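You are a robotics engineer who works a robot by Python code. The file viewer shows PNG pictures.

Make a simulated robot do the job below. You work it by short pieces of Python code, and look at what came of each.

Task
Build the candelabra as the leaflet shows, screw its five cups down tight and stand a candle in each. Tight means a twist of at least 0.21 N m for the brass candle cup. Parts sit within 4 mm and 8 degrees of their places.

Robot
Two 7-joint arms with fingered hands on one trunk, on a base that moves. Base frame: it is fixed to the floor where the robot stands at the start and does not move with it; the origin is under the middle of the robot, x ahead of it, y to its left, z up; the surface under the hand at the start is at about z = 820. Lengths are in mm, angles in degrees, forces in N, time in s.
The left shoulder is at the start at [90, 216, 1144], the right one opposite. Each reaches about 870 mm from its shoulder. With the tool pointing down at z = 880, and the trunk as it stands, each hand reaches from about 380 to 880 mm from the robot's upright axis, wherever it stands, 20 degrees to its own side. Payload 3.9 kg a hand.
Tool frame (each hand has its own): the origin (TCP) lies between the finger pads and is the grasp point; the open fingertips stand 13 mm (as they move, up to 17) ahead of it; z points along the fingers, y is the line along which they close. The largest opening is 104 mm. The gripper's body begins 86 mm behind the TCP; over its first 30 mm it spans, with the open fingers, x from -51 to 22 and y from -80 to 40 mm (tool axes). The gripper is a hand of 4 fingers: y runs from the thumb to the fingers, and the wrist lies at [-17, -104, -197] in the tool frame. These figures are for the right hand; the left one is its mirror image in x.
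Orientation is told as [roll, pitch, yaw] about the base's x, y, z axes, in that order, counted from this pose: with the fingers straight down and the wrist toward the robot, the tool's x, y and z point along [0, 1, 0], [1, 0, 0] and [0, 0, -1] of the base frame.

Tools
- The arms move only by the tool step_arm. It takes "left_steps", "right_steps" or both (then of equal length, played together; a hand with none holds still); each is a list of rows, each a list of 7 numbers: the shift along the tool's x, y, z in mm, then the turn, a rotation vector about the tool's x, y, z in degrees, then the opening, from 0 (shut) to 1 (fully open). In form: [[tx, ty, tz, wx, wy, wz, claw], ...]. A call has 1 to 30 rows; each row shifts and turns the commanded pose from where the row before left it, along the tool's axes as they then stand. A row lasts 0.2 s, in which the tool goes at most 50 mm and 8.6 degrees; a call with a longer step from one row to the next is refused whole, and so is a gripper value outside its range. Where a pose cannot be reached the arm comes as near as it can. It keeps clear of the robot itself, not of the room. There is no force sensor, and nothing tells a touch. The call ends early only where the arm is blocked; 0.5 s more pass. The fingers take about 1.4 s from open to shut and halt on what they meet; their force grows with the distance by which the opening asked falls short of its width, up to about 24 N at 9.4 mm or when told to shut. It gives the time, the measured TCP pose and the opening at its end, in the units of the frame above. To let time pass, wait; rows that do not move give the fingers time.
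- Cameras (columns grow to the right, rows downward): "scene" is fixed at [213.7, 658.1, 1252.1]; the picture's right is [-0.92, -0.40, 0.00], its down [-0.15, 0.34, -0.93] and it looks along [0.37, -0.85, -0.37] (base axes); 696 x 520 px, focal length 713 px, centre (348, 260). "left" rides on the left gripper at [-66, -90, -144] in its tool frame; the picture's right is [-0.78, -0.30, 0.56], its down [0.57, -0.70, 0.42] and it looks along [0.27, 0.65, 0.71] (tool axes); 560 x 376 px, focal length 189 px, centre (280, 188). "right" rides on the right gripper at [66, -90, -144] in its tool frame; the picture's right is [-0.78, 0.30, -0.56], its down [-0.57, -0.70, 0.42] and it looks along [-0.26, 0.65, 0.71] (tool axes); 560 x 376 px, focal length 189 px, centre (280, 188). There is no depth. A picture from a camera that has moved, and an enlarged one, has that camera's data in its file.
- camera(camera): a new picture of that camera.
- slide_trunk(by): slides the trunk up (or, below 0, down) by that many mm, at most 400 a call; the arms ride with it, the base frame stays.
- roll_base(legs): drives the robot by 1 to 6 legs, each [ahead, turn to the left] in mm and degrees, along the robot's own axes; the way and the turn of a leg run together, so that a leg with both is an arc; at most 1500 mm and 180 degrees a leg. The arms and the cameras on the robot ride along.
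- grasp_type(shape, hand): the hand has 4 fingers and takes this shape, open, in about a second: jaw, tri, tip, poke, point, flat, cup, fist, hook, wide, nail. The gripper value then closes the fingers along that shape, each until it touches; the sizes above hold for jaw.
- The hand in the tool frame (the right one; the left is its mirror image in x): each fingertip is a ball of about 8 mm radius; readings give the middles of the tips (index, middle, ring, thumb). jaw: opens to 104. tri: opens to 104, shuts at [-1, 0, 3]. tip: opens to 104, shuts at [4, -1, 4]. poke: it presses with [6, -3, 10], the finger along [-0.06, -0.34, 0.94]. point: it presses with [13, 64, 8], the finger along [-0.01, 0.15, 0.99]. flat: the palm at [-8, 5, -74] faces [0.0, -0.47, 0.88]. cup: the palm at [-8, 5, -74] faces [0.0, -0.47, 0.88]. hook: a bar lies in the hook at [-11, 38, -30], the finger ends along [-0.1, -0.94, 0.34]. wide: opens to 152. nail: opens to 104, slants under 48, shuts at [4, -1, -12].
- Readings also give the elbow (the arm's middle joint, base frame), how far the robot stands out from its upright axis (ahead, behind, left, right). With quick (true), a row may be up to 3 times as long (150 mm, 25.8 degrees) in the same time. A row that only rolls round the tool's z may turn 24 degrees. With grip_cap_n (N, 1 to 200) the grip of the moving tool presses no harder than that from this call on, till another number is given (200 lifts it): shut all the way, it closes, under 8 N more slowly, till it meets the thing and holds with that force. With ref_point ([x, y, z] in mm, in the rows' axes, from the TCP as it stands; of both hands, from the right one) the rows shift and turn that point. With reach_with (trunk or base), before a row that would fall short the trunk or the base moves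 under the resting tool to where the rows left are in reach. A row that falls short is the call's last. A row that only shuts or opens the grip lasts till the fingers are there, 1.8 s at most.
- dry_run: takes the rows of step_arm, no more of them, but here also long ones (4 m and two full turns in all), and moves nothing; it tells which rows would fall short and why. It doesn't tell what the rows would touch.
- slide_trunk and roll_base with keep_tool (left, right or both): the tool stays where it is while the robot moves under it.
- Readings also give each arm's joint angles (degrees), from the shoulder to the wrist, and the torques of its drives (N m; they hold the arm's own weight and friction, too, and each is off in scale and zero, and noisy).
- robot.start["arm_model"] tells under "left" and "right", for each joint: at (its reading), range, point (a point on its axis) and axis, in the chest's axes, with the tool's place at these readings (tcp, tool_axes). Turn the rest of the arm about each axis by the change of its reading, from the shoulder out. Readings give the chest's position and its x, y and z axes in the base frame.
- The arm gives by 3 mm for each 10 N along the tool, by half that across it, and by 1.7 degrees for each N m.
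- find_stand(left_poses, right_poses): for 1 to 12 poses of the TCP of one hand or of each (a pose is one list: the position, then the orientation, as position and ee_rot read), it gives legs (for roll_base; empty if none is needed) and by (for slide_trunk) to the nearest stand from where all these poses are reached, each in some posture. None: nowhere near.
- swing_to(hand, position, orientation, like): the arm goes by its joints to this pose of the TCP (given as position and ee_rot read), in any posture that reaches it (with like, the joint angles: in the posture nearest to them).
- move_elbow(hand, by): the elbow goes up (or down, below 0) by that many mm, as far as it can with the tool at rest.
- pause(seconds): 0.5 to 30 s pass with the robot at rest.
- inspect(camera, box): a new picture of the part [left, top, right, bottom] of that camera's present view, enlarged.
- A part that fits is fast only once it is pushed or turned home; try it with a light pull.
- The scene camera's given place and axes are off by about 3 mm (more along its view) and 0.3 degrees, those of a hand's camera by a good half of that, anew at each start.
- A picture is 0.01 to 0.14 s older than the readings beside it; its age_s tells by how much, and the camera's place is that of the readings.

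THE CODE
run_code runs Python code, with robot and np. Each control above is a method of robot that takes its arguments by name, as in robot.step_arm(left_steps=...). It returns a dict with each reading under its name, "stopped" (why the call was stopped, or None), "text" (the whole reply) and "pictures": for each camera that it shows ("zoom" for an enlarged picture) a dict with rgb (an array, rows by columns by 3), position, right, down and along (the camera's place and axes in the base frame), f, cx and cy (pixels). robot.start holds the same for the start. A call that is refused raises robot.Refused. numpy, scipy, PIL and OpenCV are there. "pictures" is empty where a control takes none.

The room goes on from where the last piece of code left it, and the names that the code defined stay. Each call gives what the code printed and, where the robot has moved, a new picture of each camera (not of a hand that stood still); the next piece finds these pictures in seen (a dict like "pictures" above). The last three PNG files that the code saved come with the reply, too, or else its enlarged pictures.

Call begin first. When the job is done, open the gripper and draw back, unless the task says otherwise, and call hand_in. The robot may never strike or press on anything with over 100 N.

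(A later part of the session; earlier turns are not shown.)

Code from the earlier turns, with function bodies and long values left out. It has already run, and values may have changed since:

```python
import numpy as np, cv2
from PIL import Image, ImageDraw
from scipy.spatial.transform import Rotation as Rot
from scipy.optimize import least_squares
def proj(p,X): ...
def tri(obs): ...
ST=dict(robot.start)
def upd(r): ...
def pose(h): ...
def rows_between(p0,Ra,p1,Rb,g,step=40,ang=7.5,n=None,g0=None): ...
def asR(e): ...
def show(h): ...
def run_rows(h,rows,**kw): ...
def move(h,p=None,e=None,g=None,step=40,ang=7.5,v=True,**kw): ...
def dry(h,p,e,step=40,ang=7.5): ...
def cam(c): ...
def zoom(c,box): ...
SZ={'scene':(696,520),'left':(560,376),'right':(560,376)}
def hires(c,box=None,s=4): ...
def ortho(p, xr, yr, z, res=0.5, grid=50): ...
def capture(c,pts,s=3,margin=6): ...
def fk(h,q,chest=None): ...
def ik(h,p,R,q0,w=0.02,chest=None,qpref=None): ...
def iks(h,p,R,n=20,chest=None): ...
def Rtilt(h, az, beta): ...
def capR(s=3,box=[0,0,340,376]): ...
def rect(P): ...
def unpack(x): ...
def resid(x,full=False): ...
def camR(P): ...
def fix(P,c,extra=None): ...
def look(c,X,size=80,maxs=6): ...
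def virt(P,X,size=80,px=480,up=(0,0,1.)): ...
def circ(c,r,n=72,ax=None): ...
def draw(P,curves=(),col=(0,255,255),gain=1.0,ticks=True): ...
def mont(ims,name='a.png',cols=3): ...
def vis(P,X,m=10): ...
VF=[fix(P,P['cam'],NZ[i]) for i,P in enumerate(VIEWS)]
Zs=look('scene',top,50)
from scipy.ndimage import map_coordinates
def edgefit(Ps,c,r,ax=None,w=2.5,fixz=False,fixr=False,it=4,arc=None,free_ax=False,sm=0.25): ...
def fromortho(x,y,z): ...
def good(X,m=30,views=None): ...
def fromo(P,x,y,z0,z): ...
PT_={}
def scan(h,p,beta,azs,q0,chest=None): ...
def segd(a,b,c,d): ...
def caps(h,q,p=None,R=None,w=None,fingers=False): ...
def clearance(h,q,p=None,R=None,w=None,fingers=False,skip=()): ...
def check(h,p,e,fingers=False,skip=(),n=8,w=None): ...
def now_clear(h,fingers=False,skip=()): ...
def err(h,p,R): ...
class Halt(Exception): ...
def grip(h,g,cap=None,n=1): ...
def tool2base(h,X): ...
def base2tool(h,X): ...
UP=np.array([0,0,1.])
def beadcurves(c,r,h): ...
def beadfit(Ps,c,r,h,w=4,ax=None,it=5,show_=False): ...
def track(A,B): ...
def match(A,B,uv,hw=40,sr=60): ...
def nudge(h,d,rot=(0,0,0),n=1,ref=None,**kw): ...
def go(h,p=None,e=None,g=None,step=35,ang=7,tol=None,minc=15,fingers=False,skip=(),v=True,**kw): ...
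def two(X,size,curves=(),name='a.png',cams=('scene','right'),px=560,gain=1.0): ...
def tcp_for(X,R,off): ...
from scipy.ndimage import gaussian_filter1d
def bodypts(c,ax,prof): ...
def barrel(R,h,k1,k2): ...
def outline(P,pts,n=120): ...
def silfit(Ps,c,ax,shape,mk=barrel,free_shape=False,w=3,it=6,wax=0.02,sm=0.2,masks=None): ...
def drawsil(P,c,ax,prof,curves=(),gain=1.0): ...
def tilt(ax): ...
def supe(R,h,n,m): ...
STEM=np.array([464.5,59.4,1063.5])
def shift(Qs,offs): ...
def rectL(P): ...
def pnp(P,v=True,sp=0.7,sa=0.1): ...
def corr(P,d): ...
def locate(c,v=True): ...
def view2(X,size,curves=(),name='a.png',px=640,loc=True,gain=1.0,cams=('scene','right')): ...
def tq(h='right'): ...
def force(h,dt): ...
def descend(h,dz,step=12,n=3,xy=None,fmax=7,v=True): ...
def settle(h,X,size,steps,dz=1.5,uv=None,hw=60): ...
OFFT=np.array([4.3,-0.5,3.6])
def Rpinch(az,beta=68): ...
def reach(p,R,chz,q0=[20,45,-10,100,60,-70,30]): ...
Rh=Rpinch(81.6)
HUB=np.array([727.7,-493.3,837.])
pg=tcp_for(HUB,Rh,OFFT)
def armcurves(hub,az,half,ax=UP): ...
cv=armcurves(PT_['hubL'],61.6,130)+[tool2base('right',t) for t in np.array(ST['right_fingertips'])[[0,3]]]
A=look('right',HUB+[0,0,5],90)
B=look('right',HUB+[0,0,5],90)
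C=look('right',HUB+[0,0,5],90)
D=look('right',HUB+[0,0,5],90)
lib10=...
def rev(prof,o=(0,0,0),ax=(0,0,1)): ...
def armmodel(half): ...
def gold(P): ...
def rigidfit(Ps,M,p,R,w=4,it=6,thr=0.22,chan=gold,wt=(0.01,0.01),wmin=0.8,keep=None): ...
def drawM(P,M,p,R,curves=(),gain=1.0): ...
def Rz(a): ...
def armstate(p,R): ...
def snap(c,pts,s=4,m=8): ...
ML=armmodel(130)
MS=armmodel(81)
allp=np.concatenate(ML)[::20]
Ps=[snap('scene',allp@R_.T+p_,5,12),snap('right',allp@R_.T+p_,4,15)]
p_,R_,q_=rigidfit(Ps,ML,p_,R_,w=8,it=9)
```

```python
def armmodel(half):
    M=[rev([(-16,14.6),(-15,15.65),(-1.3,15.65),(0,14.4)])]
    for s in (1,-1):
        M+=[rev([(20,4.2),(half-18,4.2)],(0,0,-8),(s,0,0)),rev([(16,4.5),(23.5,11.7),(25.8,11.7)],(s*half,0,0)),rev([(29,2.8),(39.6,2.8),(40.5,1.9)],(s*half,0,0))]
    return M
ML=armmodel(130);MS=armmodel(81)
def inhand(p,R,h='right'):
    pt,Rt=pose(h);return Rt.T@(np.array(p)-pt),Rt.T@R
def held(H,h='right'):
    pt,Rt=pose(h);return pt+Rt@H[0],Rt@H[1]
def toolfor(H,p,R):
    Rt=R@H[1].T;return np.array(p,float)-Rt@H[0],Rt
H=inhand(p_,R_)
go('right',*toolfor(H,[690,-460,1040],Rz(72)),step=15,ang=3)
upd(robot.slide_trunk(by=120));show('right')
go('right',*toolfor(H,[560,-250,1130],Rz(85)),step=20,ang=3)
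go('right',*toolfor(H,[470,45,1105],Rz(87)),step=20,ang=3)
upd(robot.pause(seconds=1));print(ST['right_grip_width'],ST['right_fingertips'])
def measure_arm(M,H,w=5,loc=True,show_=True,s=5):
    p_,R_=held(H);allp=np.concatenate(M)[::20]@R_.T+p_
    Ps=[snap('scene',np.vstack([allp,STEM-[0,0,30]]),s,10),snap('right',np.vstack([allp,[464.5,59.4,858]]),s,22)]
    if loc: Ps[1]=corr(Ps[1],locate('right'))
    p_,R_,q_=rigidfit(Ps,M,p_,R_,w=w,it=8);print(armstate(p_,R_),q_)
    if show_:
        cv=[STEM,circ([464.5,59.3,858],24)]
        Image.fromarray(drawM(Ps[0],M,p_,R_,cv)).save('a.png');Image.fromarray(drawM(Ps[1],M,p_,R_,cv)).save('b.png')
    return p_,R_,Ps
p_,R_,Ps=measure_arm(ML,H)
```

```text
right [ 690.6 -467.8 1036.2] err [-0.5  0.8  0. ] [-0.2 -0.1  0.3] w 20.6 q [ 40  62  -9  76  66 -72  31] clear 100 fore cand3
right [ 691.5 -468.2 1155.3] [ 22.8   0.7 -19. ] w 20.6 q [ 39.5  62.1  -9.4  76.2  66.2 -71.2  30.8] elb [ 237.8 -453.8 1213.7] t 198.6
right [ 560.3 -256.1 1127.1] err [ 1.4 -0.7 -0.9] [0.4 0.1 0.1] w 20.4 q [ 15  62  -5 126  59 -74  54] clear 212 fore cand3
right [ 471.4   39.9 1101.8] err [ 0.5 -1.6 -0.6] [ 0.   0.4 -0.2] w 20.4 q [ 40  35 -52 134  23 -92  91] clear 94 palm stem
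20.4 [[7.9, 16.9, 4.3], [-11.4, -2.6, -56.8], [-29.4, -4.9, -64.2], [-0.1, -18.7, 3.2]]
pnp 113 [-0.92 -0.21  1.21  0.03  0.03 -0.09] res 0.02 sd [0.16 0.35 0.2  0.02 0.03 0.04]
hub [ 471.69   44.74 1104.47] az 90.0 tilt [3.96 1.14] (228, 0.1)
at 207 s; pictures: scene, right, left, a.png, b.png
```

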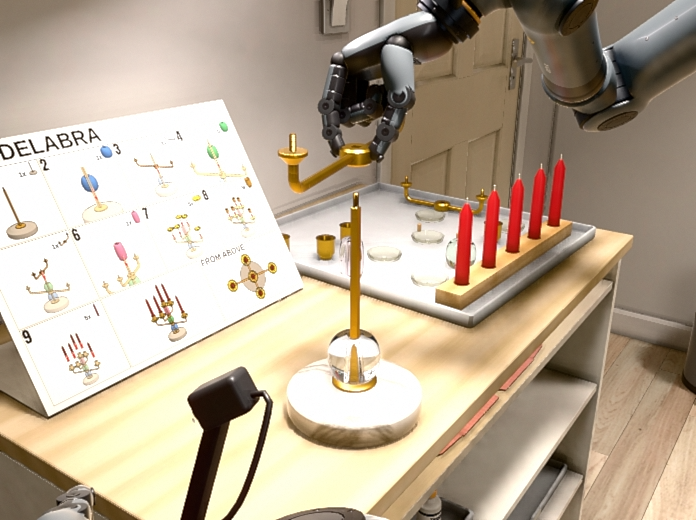

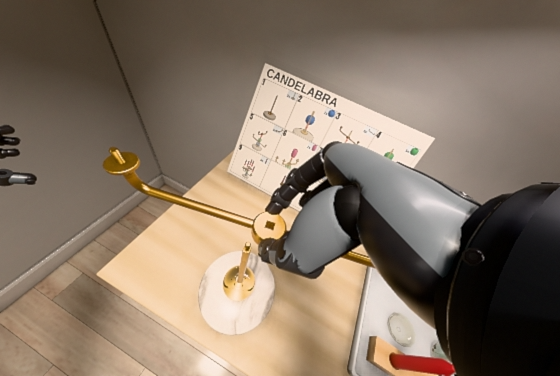

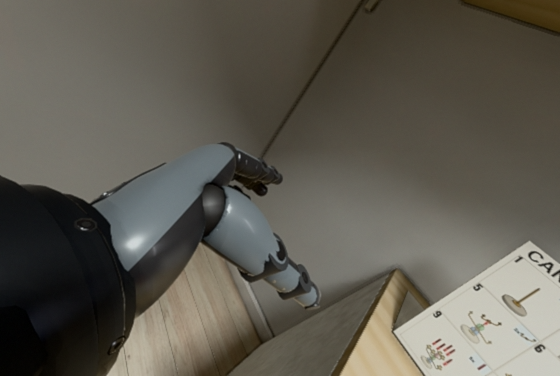

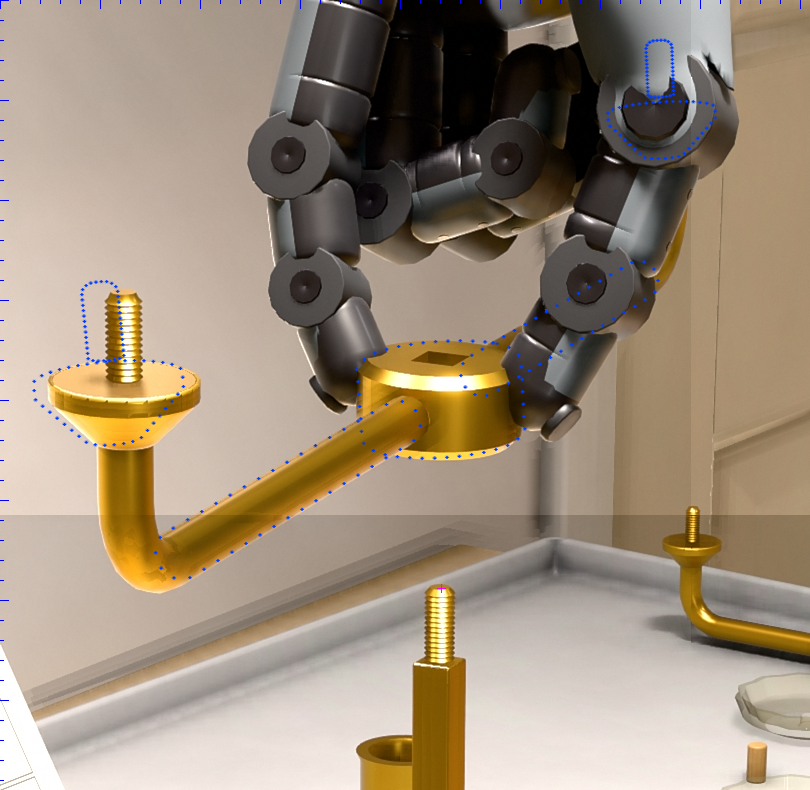

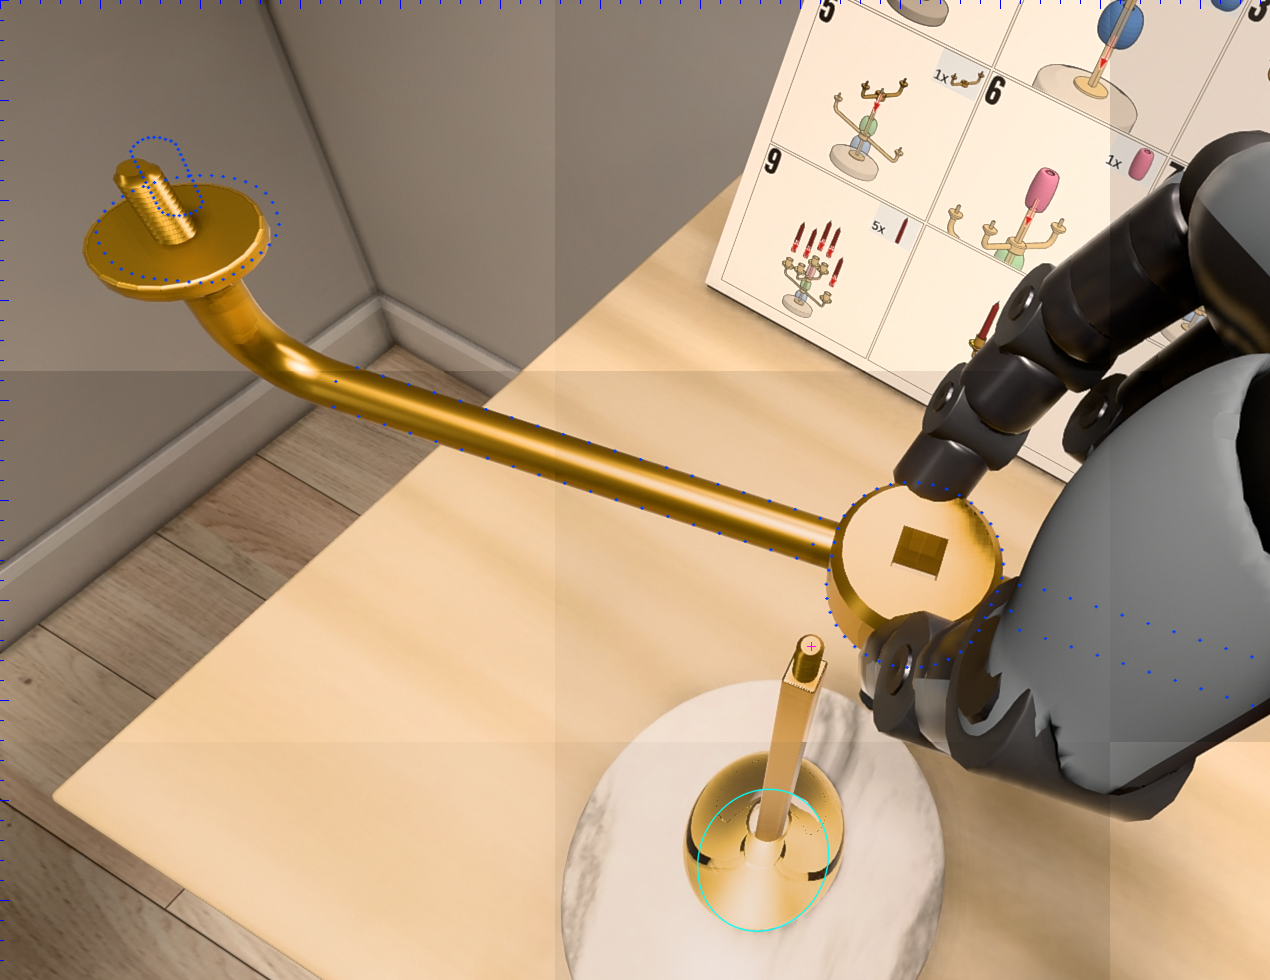

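```python
lib10=lib10.replace("loss='cauchy',f_scale=0.25);x=so.x;w=max(w*0.65,wmin)","loss='cauchy',f_scale=max(0.2,w/3));x=so.x;w=max(w*0.72,wmin)")
exec(lib10.replace('def armmodel','def armmodel_old'));open('lib10.py','w').write(lib10)
p_,R_,q_=rigidfit(Ps,ML,p_,R_,w=5,it=9);print(armstate(p_,R_),q_)
H=inhand(p_,R_)
go('right',*toolfor(H,[464.5,59.4,1063.5+16+4],Rz(87)),step=8,ang=2)
p_,R_,Ps=measure_arm(ML,H,w=3)
```

```text
hub [ 471.06   44.65 1104.35] az 89.9 tilt [-1.61  1.31] (342, 0.16)
right [ 463.6   51.5 1079.4] err [0.9 3.1 1.3] [-0.2 -0.5  0.1] w 20.3 q [ 39  32 -55 132  19 -93  95] clear 68 palm stem
pnp 119 [-0.86 -0.24  0.4  -0.06  0.04  0.02] res 0.02 sd [0.14 0.34 0.21 0.02 0.03 0.03]
hub [ 463.     57.55 1083.13] az 87.8 tilt [-0.48 -0.46] (361, 0.17)
at 208 s; pictures: scene, right, a.png, b.png
```

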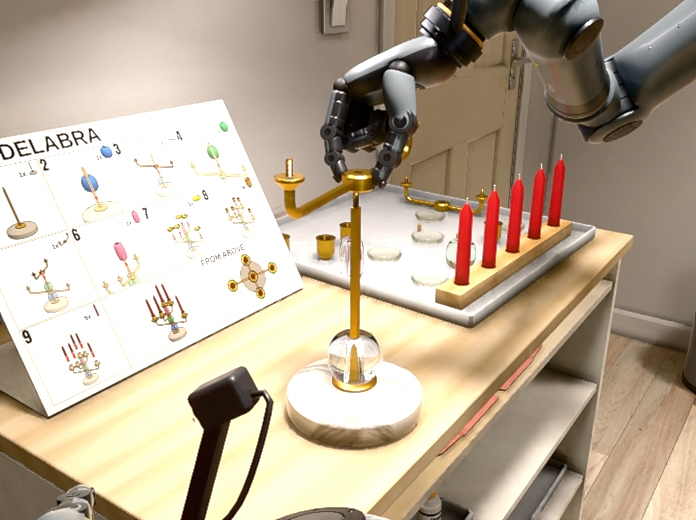

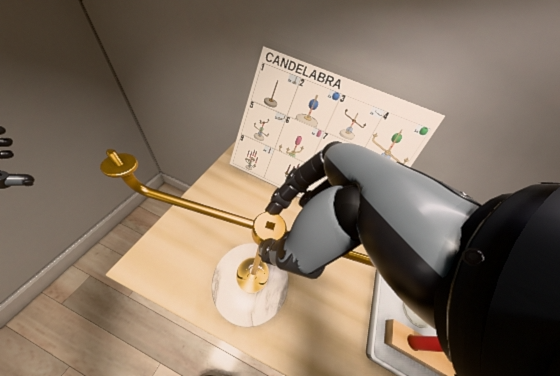

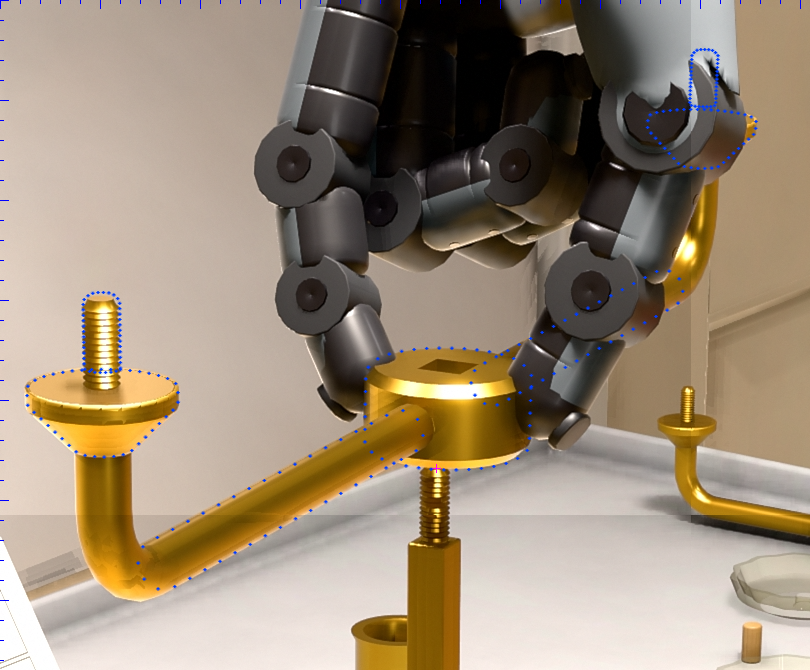

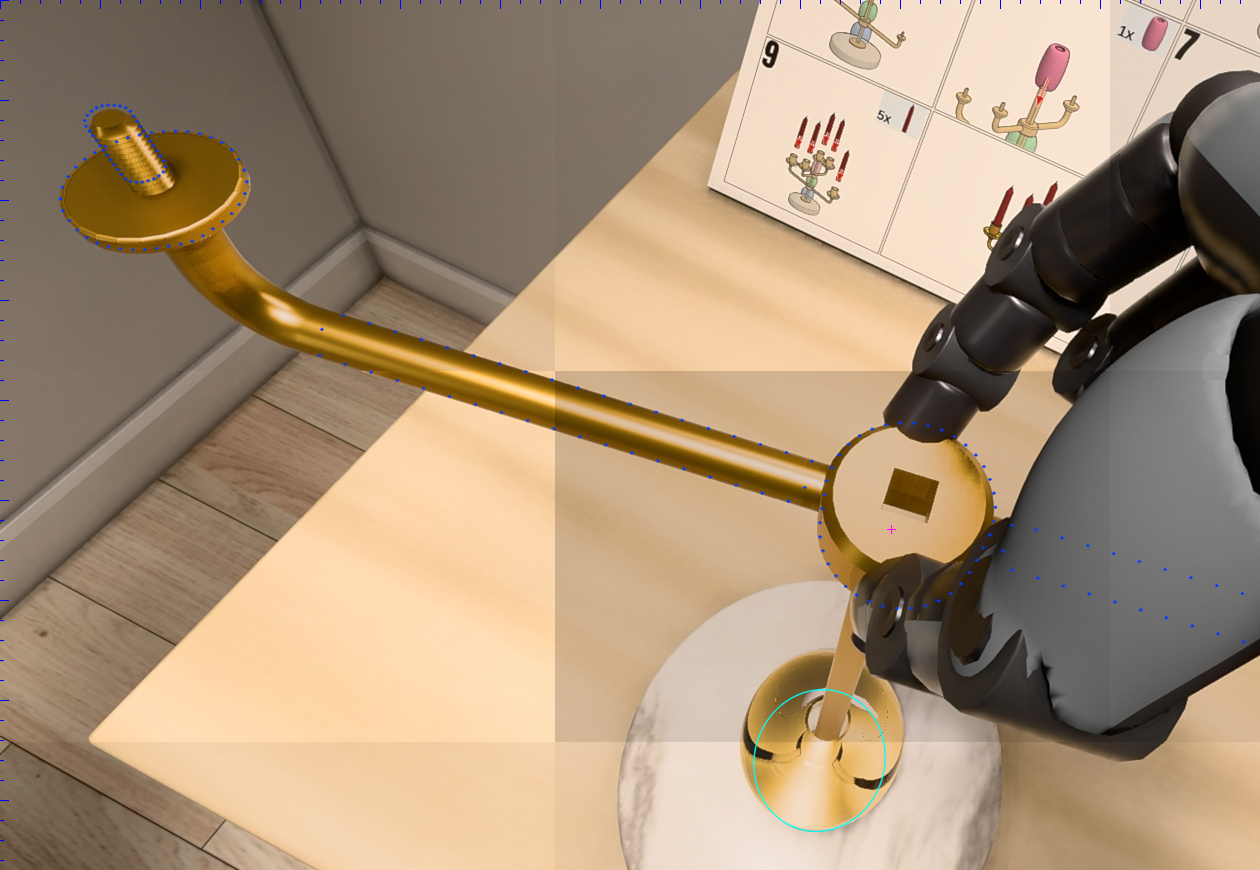

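```python
def box(a,z0,z1): return np.array([[i*a,j*a,z] for i in(-1,1) for j in(-1,1) for z in(z0,z1)],float)
MSTEM=[rev([(-13,2.85),(-1,2.85),(0,2)]),box(3.85,-140,-16)]
ps,Rs_,q_=rigidfit([Zs,corr(VF[17],pnp(VF[17],False)),VF[15],VF[7],VF[1],VF[5],VF[14]],MSTEM,STEM,Rz(87),w=1.5,it=5,thr=0.15);print(armstate(ps,Rs_),q_)
ps,Rs_,q_=rigidfit(Ps,MSTEM,STEM,Rz(87),w=1.5,it=5,wt=(0.01,10),thr=0.15);print(armstate(ps,Rs_),q_)
TGT=np.array([464.75,59.45])
def servo_arm(M,az,z=None,n=5,tol=0.35):
    global H,p_,R_,Ps
    for i in range(n):
        H=inhand(p_,R_);b=p_-16*R_[:,2]
        d=np.r_[TGT-b[:2],0 if z is None else z-p_[2]];rot=np.degrees(Rot.from_matrix(Rz(az)@R_.T).as_rotvec())
        print('  off',d,rot)
        if np.abs(d[:2]).max()<tol and np.abs(rot).max()<0.9: return True
        nudge('right',d*0.8,np.where(np.abs(rot)>0.4,rot*0.8,0),ref=b)
        p_,R_,Ps=measure_arm(M,H,w=2.5)
servo_arm(ML,87)
```

```text
hub [ 464.66   59.51 1063.3 ] az 86.9 tilt [-0.02 -0.02] (630, 0.2)
hub [ 464.7    59.56 1063.29] az 87.0 tilt [-0.   -0.01] (77, 0.24)
  off [1.61 1.77 0.  ] [-0.46  0.49 -0.83]
pnp 121 [-1.79 -0.33 -0.35  0.    0.02 -0.05] res 0.03 sd [0.14 0.34 0.21 0.02 0.03 0.03]
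hub [ 464.2    59.59 1083.96] az 87.3 tilt [-0.09  0.04] (365, 0.2)
  off [ 0.52 -0.13  0.  ] [ 0.04  0.09 -0.34]
pnp 121 [-0.65  0.14  0.1   0.01  0.02  0.01] res 0.02 sd [0.14 0.33 0.21 0.02 0.03 0.03]
hub [ 464.96   58.82 1083.56] az 87.4 tilt [0.24 0.15] (362, 0.2)
  off [-0.14  0.67  0.  ] [ 0.15 -0.24 -0.4 ]
pnp 121 [-0.78  0.61 -0.12 -0.01  0.02 -0.02] res 0.02 sd [0.14 0.34 0.21 0.02 0.03 0.03]
hub [ 464.81   59.19 1083.08] az 87.4 tilt [ 0.08 -0.06] (364, 0.18)
  off [-0.04  0.25  0.  ] [-0.06 -0.08 -0.38]
at 210 s; pictures: scene, a.png, b.png
```

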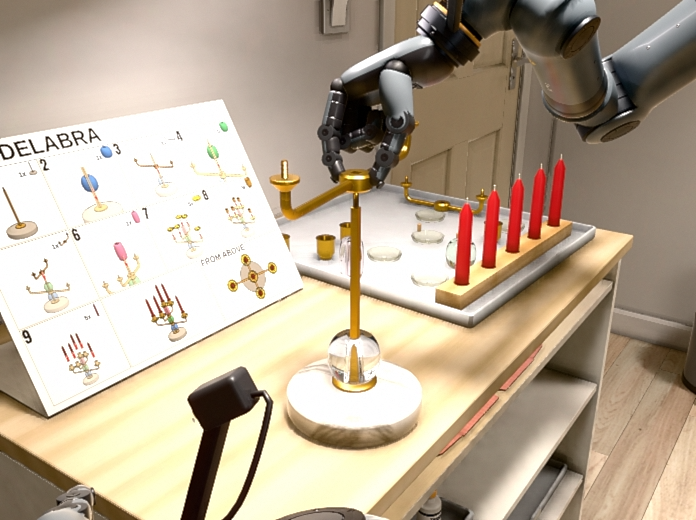

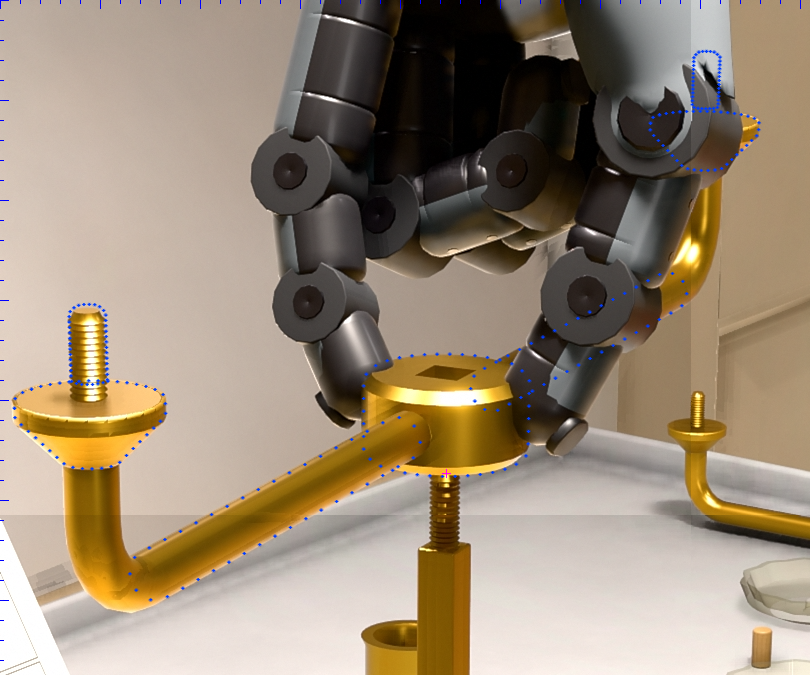

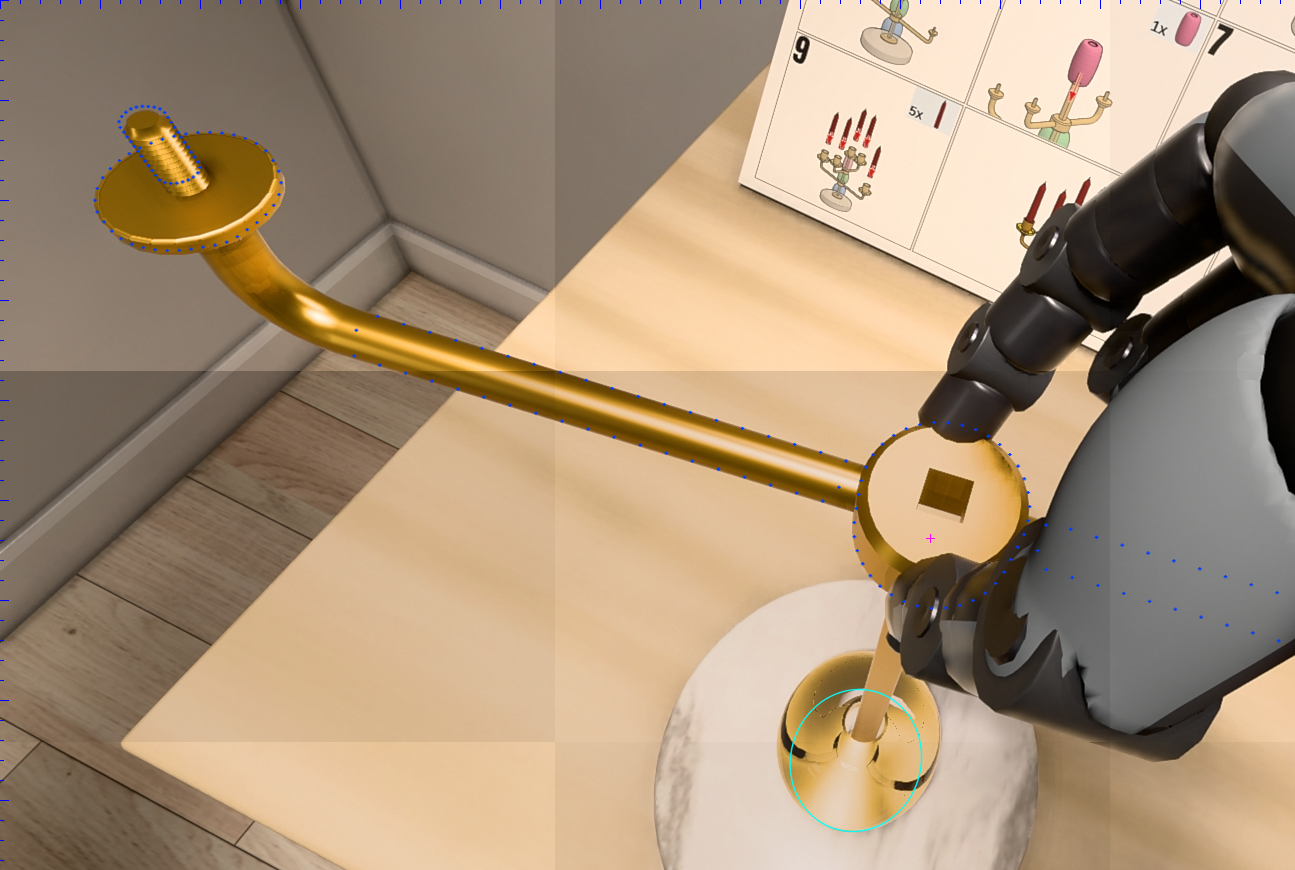

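```python
TGT=np.array([464.72,59.53])
H=inhand(p_,R_)
nudge('right',[0,0,-8],n=4);p_,R_,Ps=measure_arm(ML,H,w=2.5,show_=False)
H=inhand(p_,R_)
nudge('right',np.r_[0.7*(TGT-p_[:2]),-(p_[2]-1066)],n=4);p_,R_,Ps=measure_arm(ML,H,w=2.5,show_=False)
servo_arm(ML,87,tol=0.3)
mont([draw(virt(P,p_-[0,0,8],50,500),[STEM]) for P in Ps],'c.png')
```

```text
pnp 120 [-0.77 -1.04  0.08  0.02 -0.02 -0.09] res 0.02 sd [0.14 0.33 0.21 0.02 0.03 0.03]
hub [ 463.95   60.06 1076.82] az 86.5 tilt [-3.92 -0.06] (246, 0.28)
pnp 122 [-0.75 -0.26  0.7  -0.02 -0.02 -0.09] res 0.03 sd [0.13 0.32 0.21 0.02 0.03 0.03]
hub [ 465.09   59.52 1065.56] az 85.6 tilt [ 0.69 -0.29] (367, 0.15)
  off [-0.17 -0.07  0.  ] [-0.28 -0.69  1.41]
pnp 118 [-1.02 -0.42  0.7  -0.02  0.09 -0.15] res 0.02 sd [0.13 0.33 0.22 0.02 0.03 0.03]
hub [ 464.69   58.66 1065.98] az 88.9 tilt [ 5.05 -0.52] (239, 0.17)
  off [1.44 0.73 0.  ] [-0.61 -5.03 -1.94]
pnp 121 [ 0.19 -0.32 -0.05 -0.01 -0.13 -0.11] res 0.03 sd [0.13 0.33 0.21 0.02 0.03 0.03]
hub [ 464.64   59.23 1066.66] az 87.0 tilt [-5.87  1.2 ] (339, 0.15)
  off [-1.55  0.64  0.  ] [ 1.2   5.85 -0.02]
pnp 122 [ 0.14  0.44 -0.11 -0.    0.02 -0.07] res 0.03 sd [0.13 0.32 0.21 0.02 0.03 0.03]
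hub [ 464.61   59.75 1066.1 ] az 87.1 tilt [-1.69 -0.16] (356, 0.13)
  off [-0.36 -0.27  0.  ] [-0.16  1.69 -0.09]
pnp 124 [-0.21 -0.97  0.69 -0.08 -0.06 -0.1 ] res 0.02 sd [0.13 0.3  0.2  0.02 0.03 0.03]
hub [ 464.96   59.51 1065.88] az 87.2 tilt [-0.11  0.12] (367, 0.14)
  off [-0.27  0.06  0.  ] [ 0.12  0.11 -0.22]
at 215 s; pictures: scene, right, a.png, b.png, c.png
```

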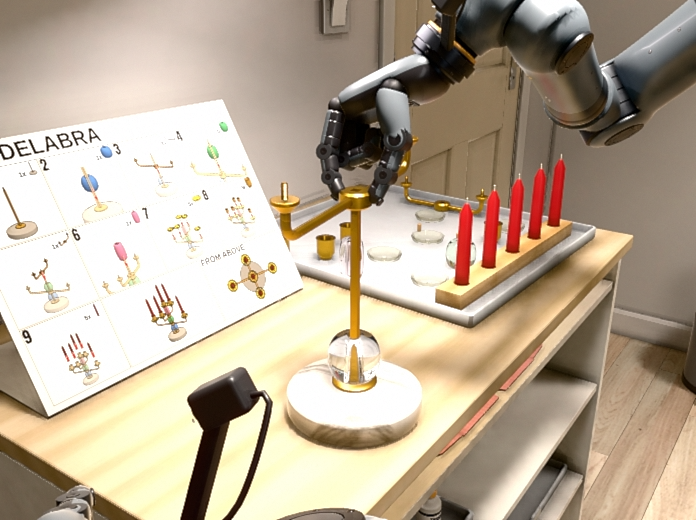

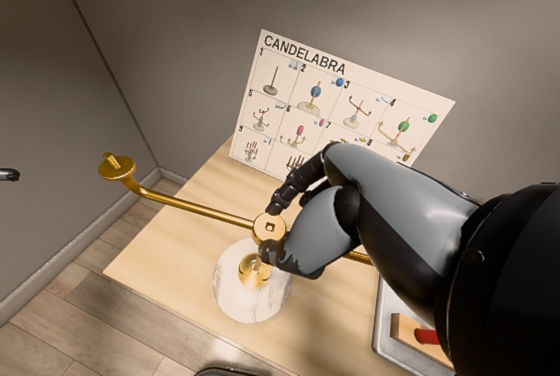

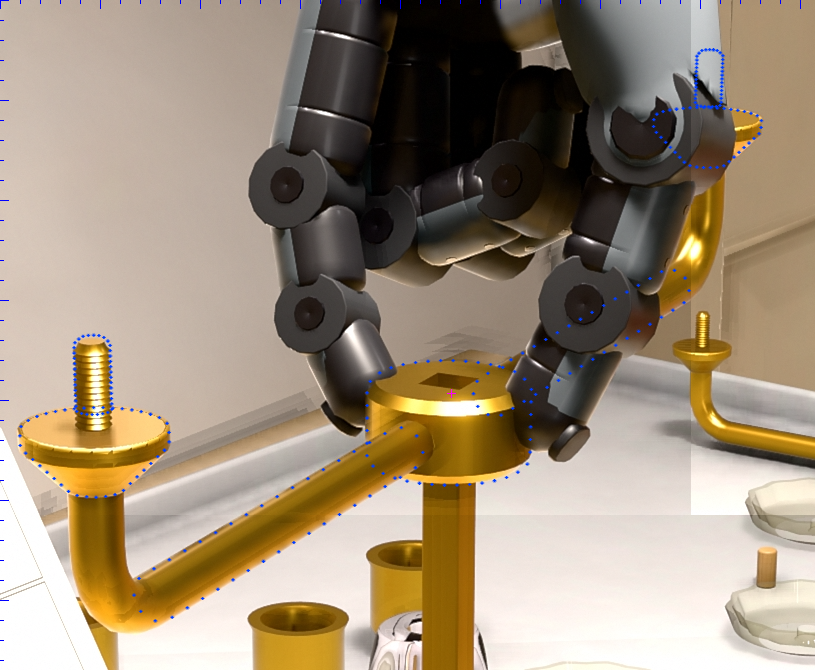

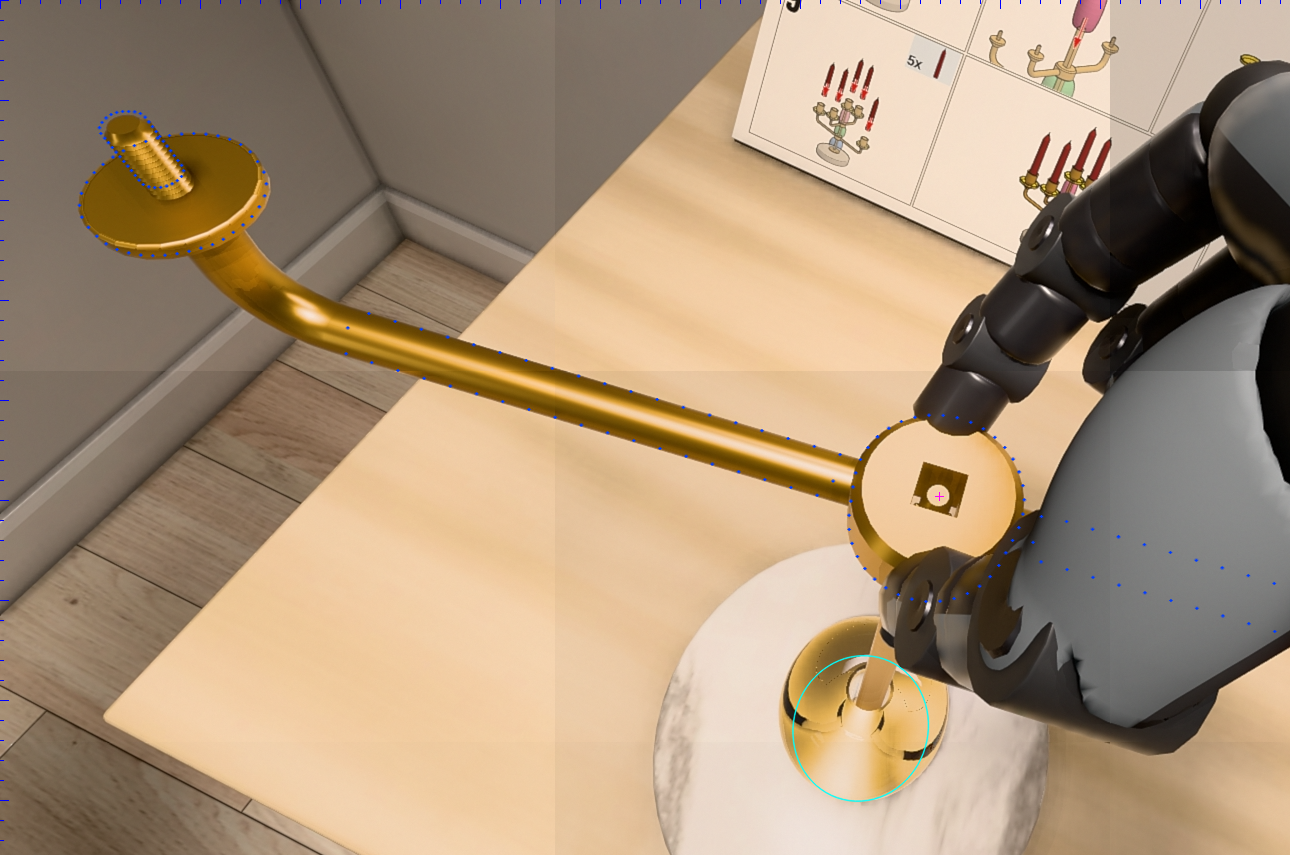

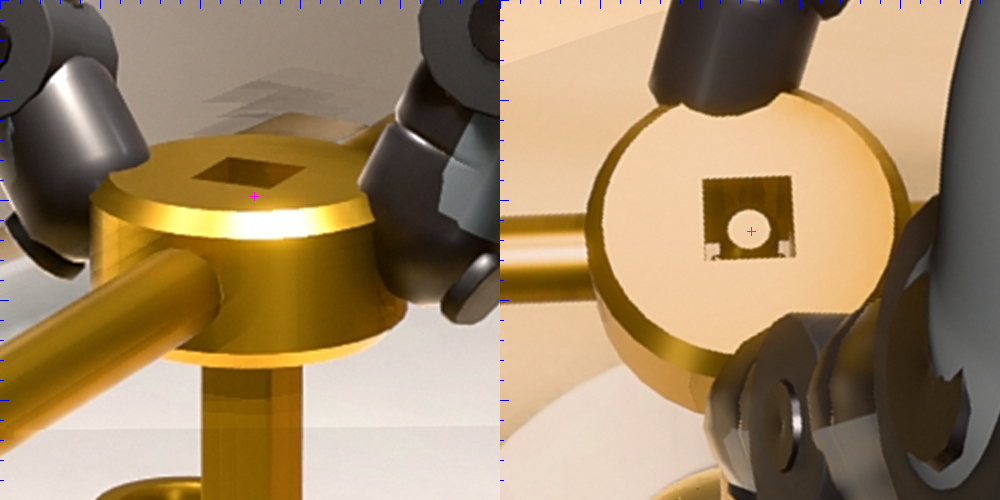

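```python
def bestfit(Ps,M,p,R,w=2.5):
    out=[]
    for roll,ww in [(0,w),(0,w*2),(4,w*1.5),(-4,w*1.5)]:
        a=rigidfit(Ps,M,p,R@Rot.from_euler('x',roll,degrees=True).as_matrix(),w=ww,it=9);out.append((a[2][0]*(1-a[2][1]),a))
    return max(out,key=lambda a:a[0])[1]
def measure_arm(M,H,w=5,loc=True,show_=True,s=5):
    p_,R_=held(H);allp=np.concatenate(M)[::20]@R_.T+p_
    Ps=[snap('scene',np.vstack([allp,STEM-[0,0,30]]),s,10),snap('right',np.vstack([allp,[464.5,59.4,858]]),s,22)]
    if loc: Ps[1]=corr(Ps[1],locate('right',False))
    p_,R_,q_=bestfit(Ps,M,p_,R_,w=w);print(armstate(p_,R_),q_)
    if show_:
        mont([drawM(virt(P,p_,sz,600),M,p_,R_,[STEM]) for P,sz in zip(Ps,[170,260])],'a.png')
    return p_,R_,Ps
H=inhand(p_,R_)
nudge('right',[-0.2,0,0])
settle('right',p_-[0,0,8],60,5,dz=1.5,uv=(250,230),hw=80)
p_,R_,Ps=measure_arm(ML,H,w=2.5)
mont([draw(virt(P,p_-[0,0,8],50,500),[STEM]) for P in Ps],'c.png')
```

```text
cmd 1.5 sunk 1.13 side -0.51 q 0.99 [464.8, 54.4, 1062.3] [-0.1 -1.4  0.1]
cmd 3.0 sunk 3.30 side -0.90 q 0.91 [465.9, 54.7, 1060.5] [-0.2 -1.  -0.6]
cmd 4.5 sunk 4.38 side -0.48 q 0.87 [465.7, 54.6, 1057.2] [0.6 0.5 0.6]
cmd 6.0 sunk 6.02 side -0.69 q 0.85 [465.7, 54.0, 1056.2] [-0.6 -3.3 -1. ]
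cmd 7.5 sunk 7.80 side -0.74 q 0.83 [466.1, 54.3, 1054.6] [-1.5 -2.4 -1.8]
hub [ 465.14   59.84 1058.19] az 86.4 tilt [0.64 0.14] (370, 0.19)
at 218 s; pictures: scene, right, a.png, c.png
```

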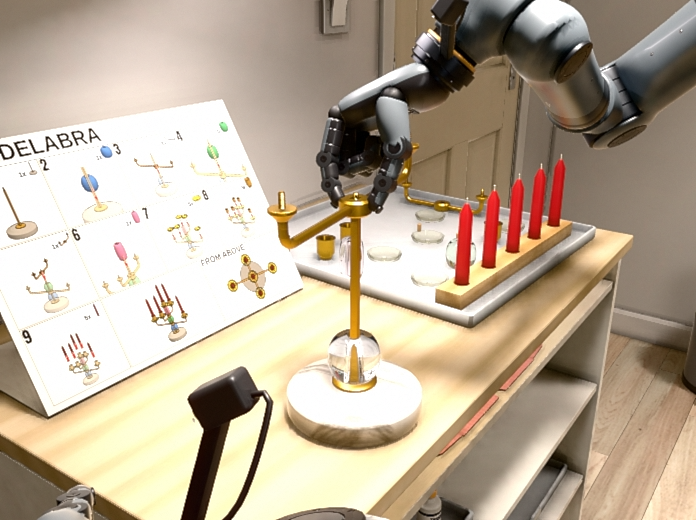

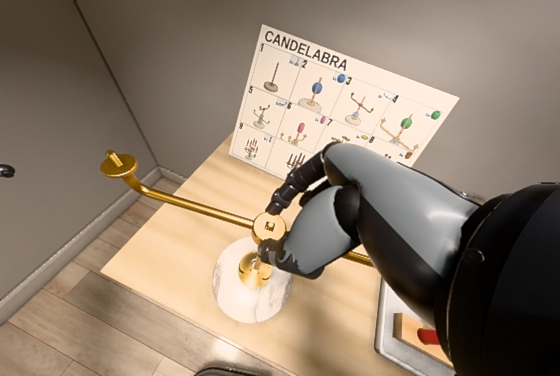

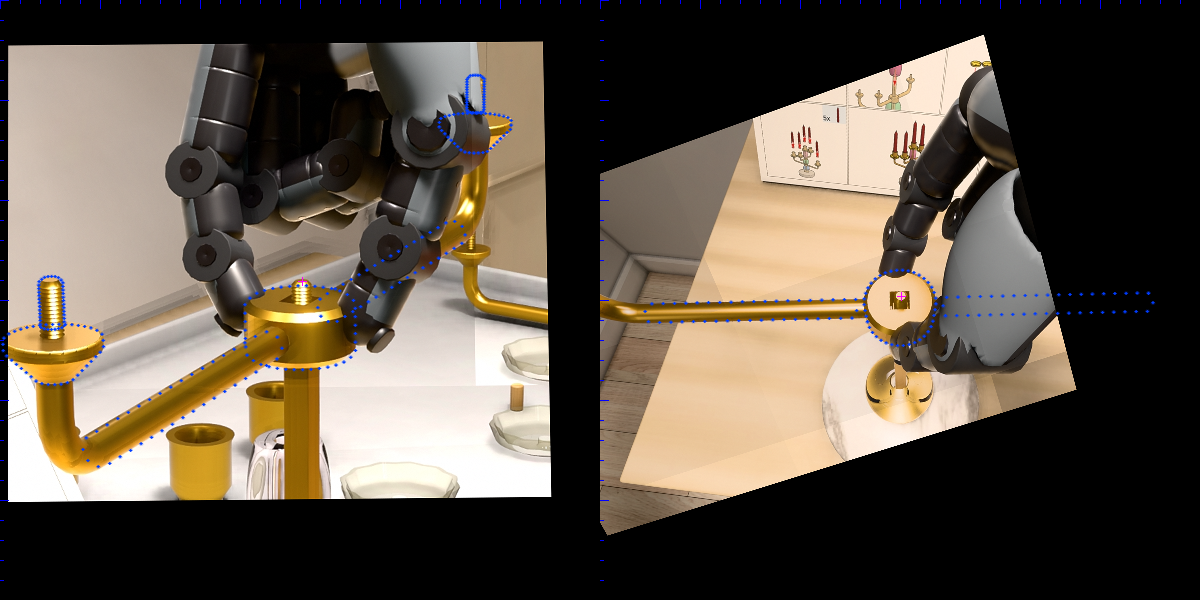

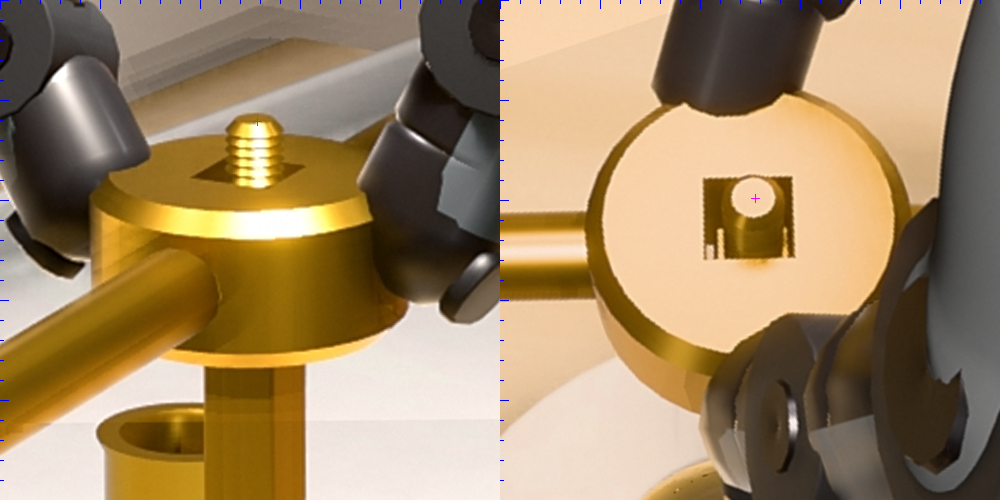

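```python
H=inhand(p_,R_)
XY=np.array([465.3,54.2])
descend('right',60,step=10,n=3,xy=XY,fmax=6)
p_,R_,Ps=measure_arm(ML,H,w=2.5)
Image.fromarray(draw(virt(look('scene',STEM,50),STEM,50,400),[STEM])).save('b.png')
```

```text
[ 465.5   52.8 1044.5] [ 0.7 -0.4  1.5] 117 upper cand2
[ 466.    53.4 1035.7] [1.4 4.3 0.1] 117 upper cand2
[ 466.    52.6 1024.8] [ 2.7  1.2 -0.1] 118 upper cand2
[ 466.3   53.7 1014. ] [-1.3 -1.7 -0.5] 119 upper cand2
[ 464.3   54.  1004.6] [1.1 0.4 0.3] 120 upper cand2
[465.  54. 995.] [-0.1 -1.3  0.7] 122 upper cand2
hub [461.83  59.18 998.07] az 87.3 tilt [-2.36  1.78] (301, 0.26)
at 224 s; pictures: scene, right, a.png, b.png
```

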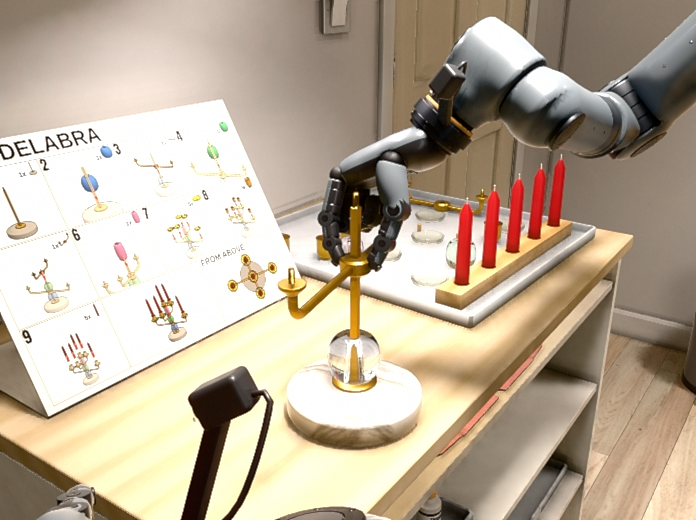

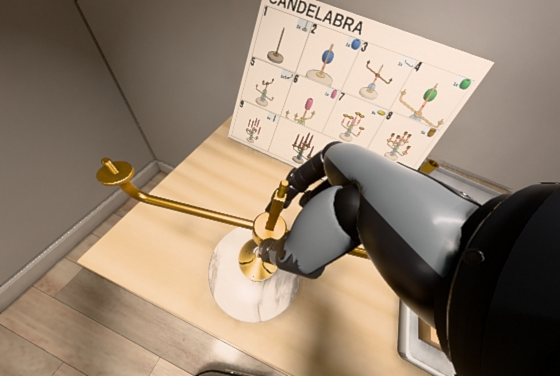

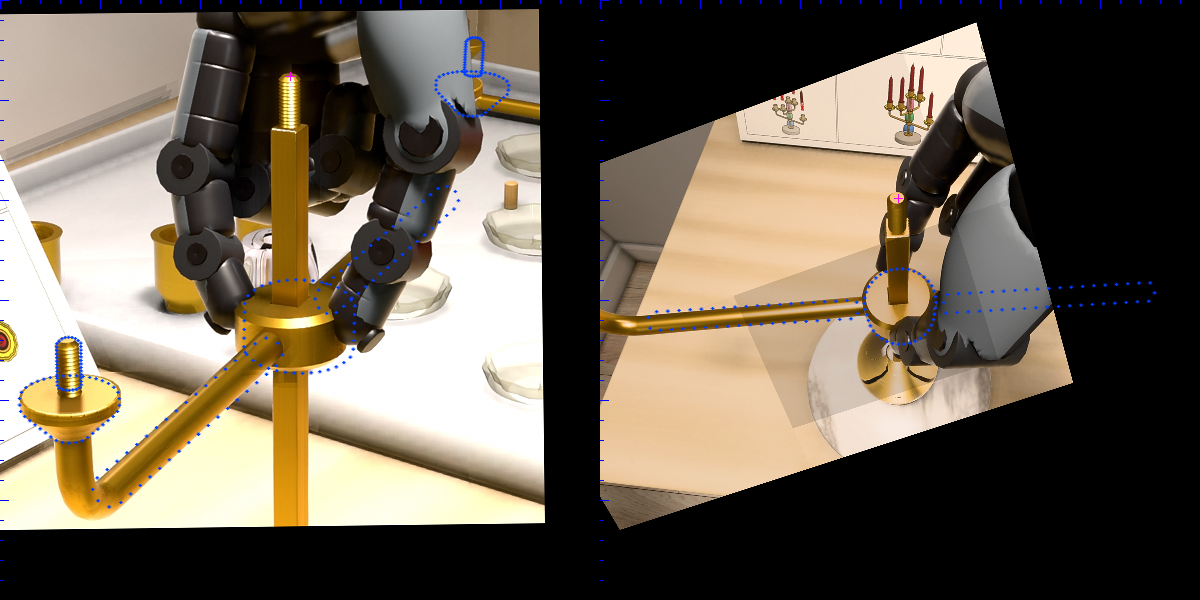

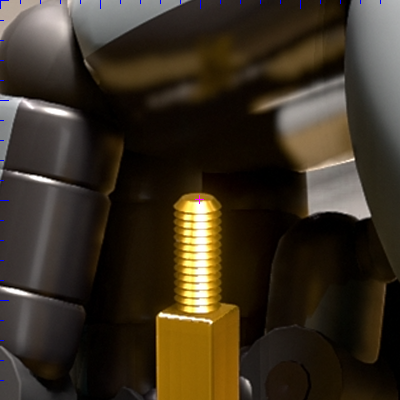

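```python
descend('right',66,step=11,n=3,xy=XY,fmax=6)
settle('right',[464.7,59.5,925],60,6,dz=1.5,uv=(200,260),hw=70)
Q=two([464.7,59.5,915],90,[circ([464.7,59.5,926],14.5)])
```

```text
[464.6  54.8 985.1] [ 0.9 -2.4  0.1] 123 upper cand2
[465.4  54.5 972.7] [0.4 2.  0.4] 124 upper cand2
[464.7  54.2 961.6] [ 0.1  0.5 -0.9] 125 upper cand2
[465.3  54.6 952.1] [ 0.6  3.1 -0.4] 127 upper cand2
[464.6  54.4 939.3] [-0.1 -2.4  0.7] 128 upper cand2
[465.8  54.2 928.6] [ 0.8 -2.8  0.1] 130 upper cand2
cmd 1.5 sunk 1.56 side -0.05 q 1.00 [465.0, 53.1, 927.0] [-0.6  0.2  0.7]
cmd 3.0 sunk 3.79 side 0.55 q 0.98 [464.5, 53.6, 925.2] [-0.4  1.9  0.5]
cmd 4.5 sunk 4.80 side 0.65 q 0.97 [465.1, 54.1, 924.7] [ 1.2  2.8 -1.2]
cmd 6.0 sunk 4.80 side 0.66 q 0.97 [465.2, 54.0, 924.3] [-0.4  2.   2.9]
cmd 7.5 sunk 4.80 side 0.40 q 0.97 [464.2, 52.7, 923.8] [0.6 4.7 4.4]
cmd 9.0 sunk 4.80 side 0.40 q 0.97 [464.3, 52.8, 923.6] [-0.2  3.5  7.2]
at 233 s; pictures: scene, right, a.png
```

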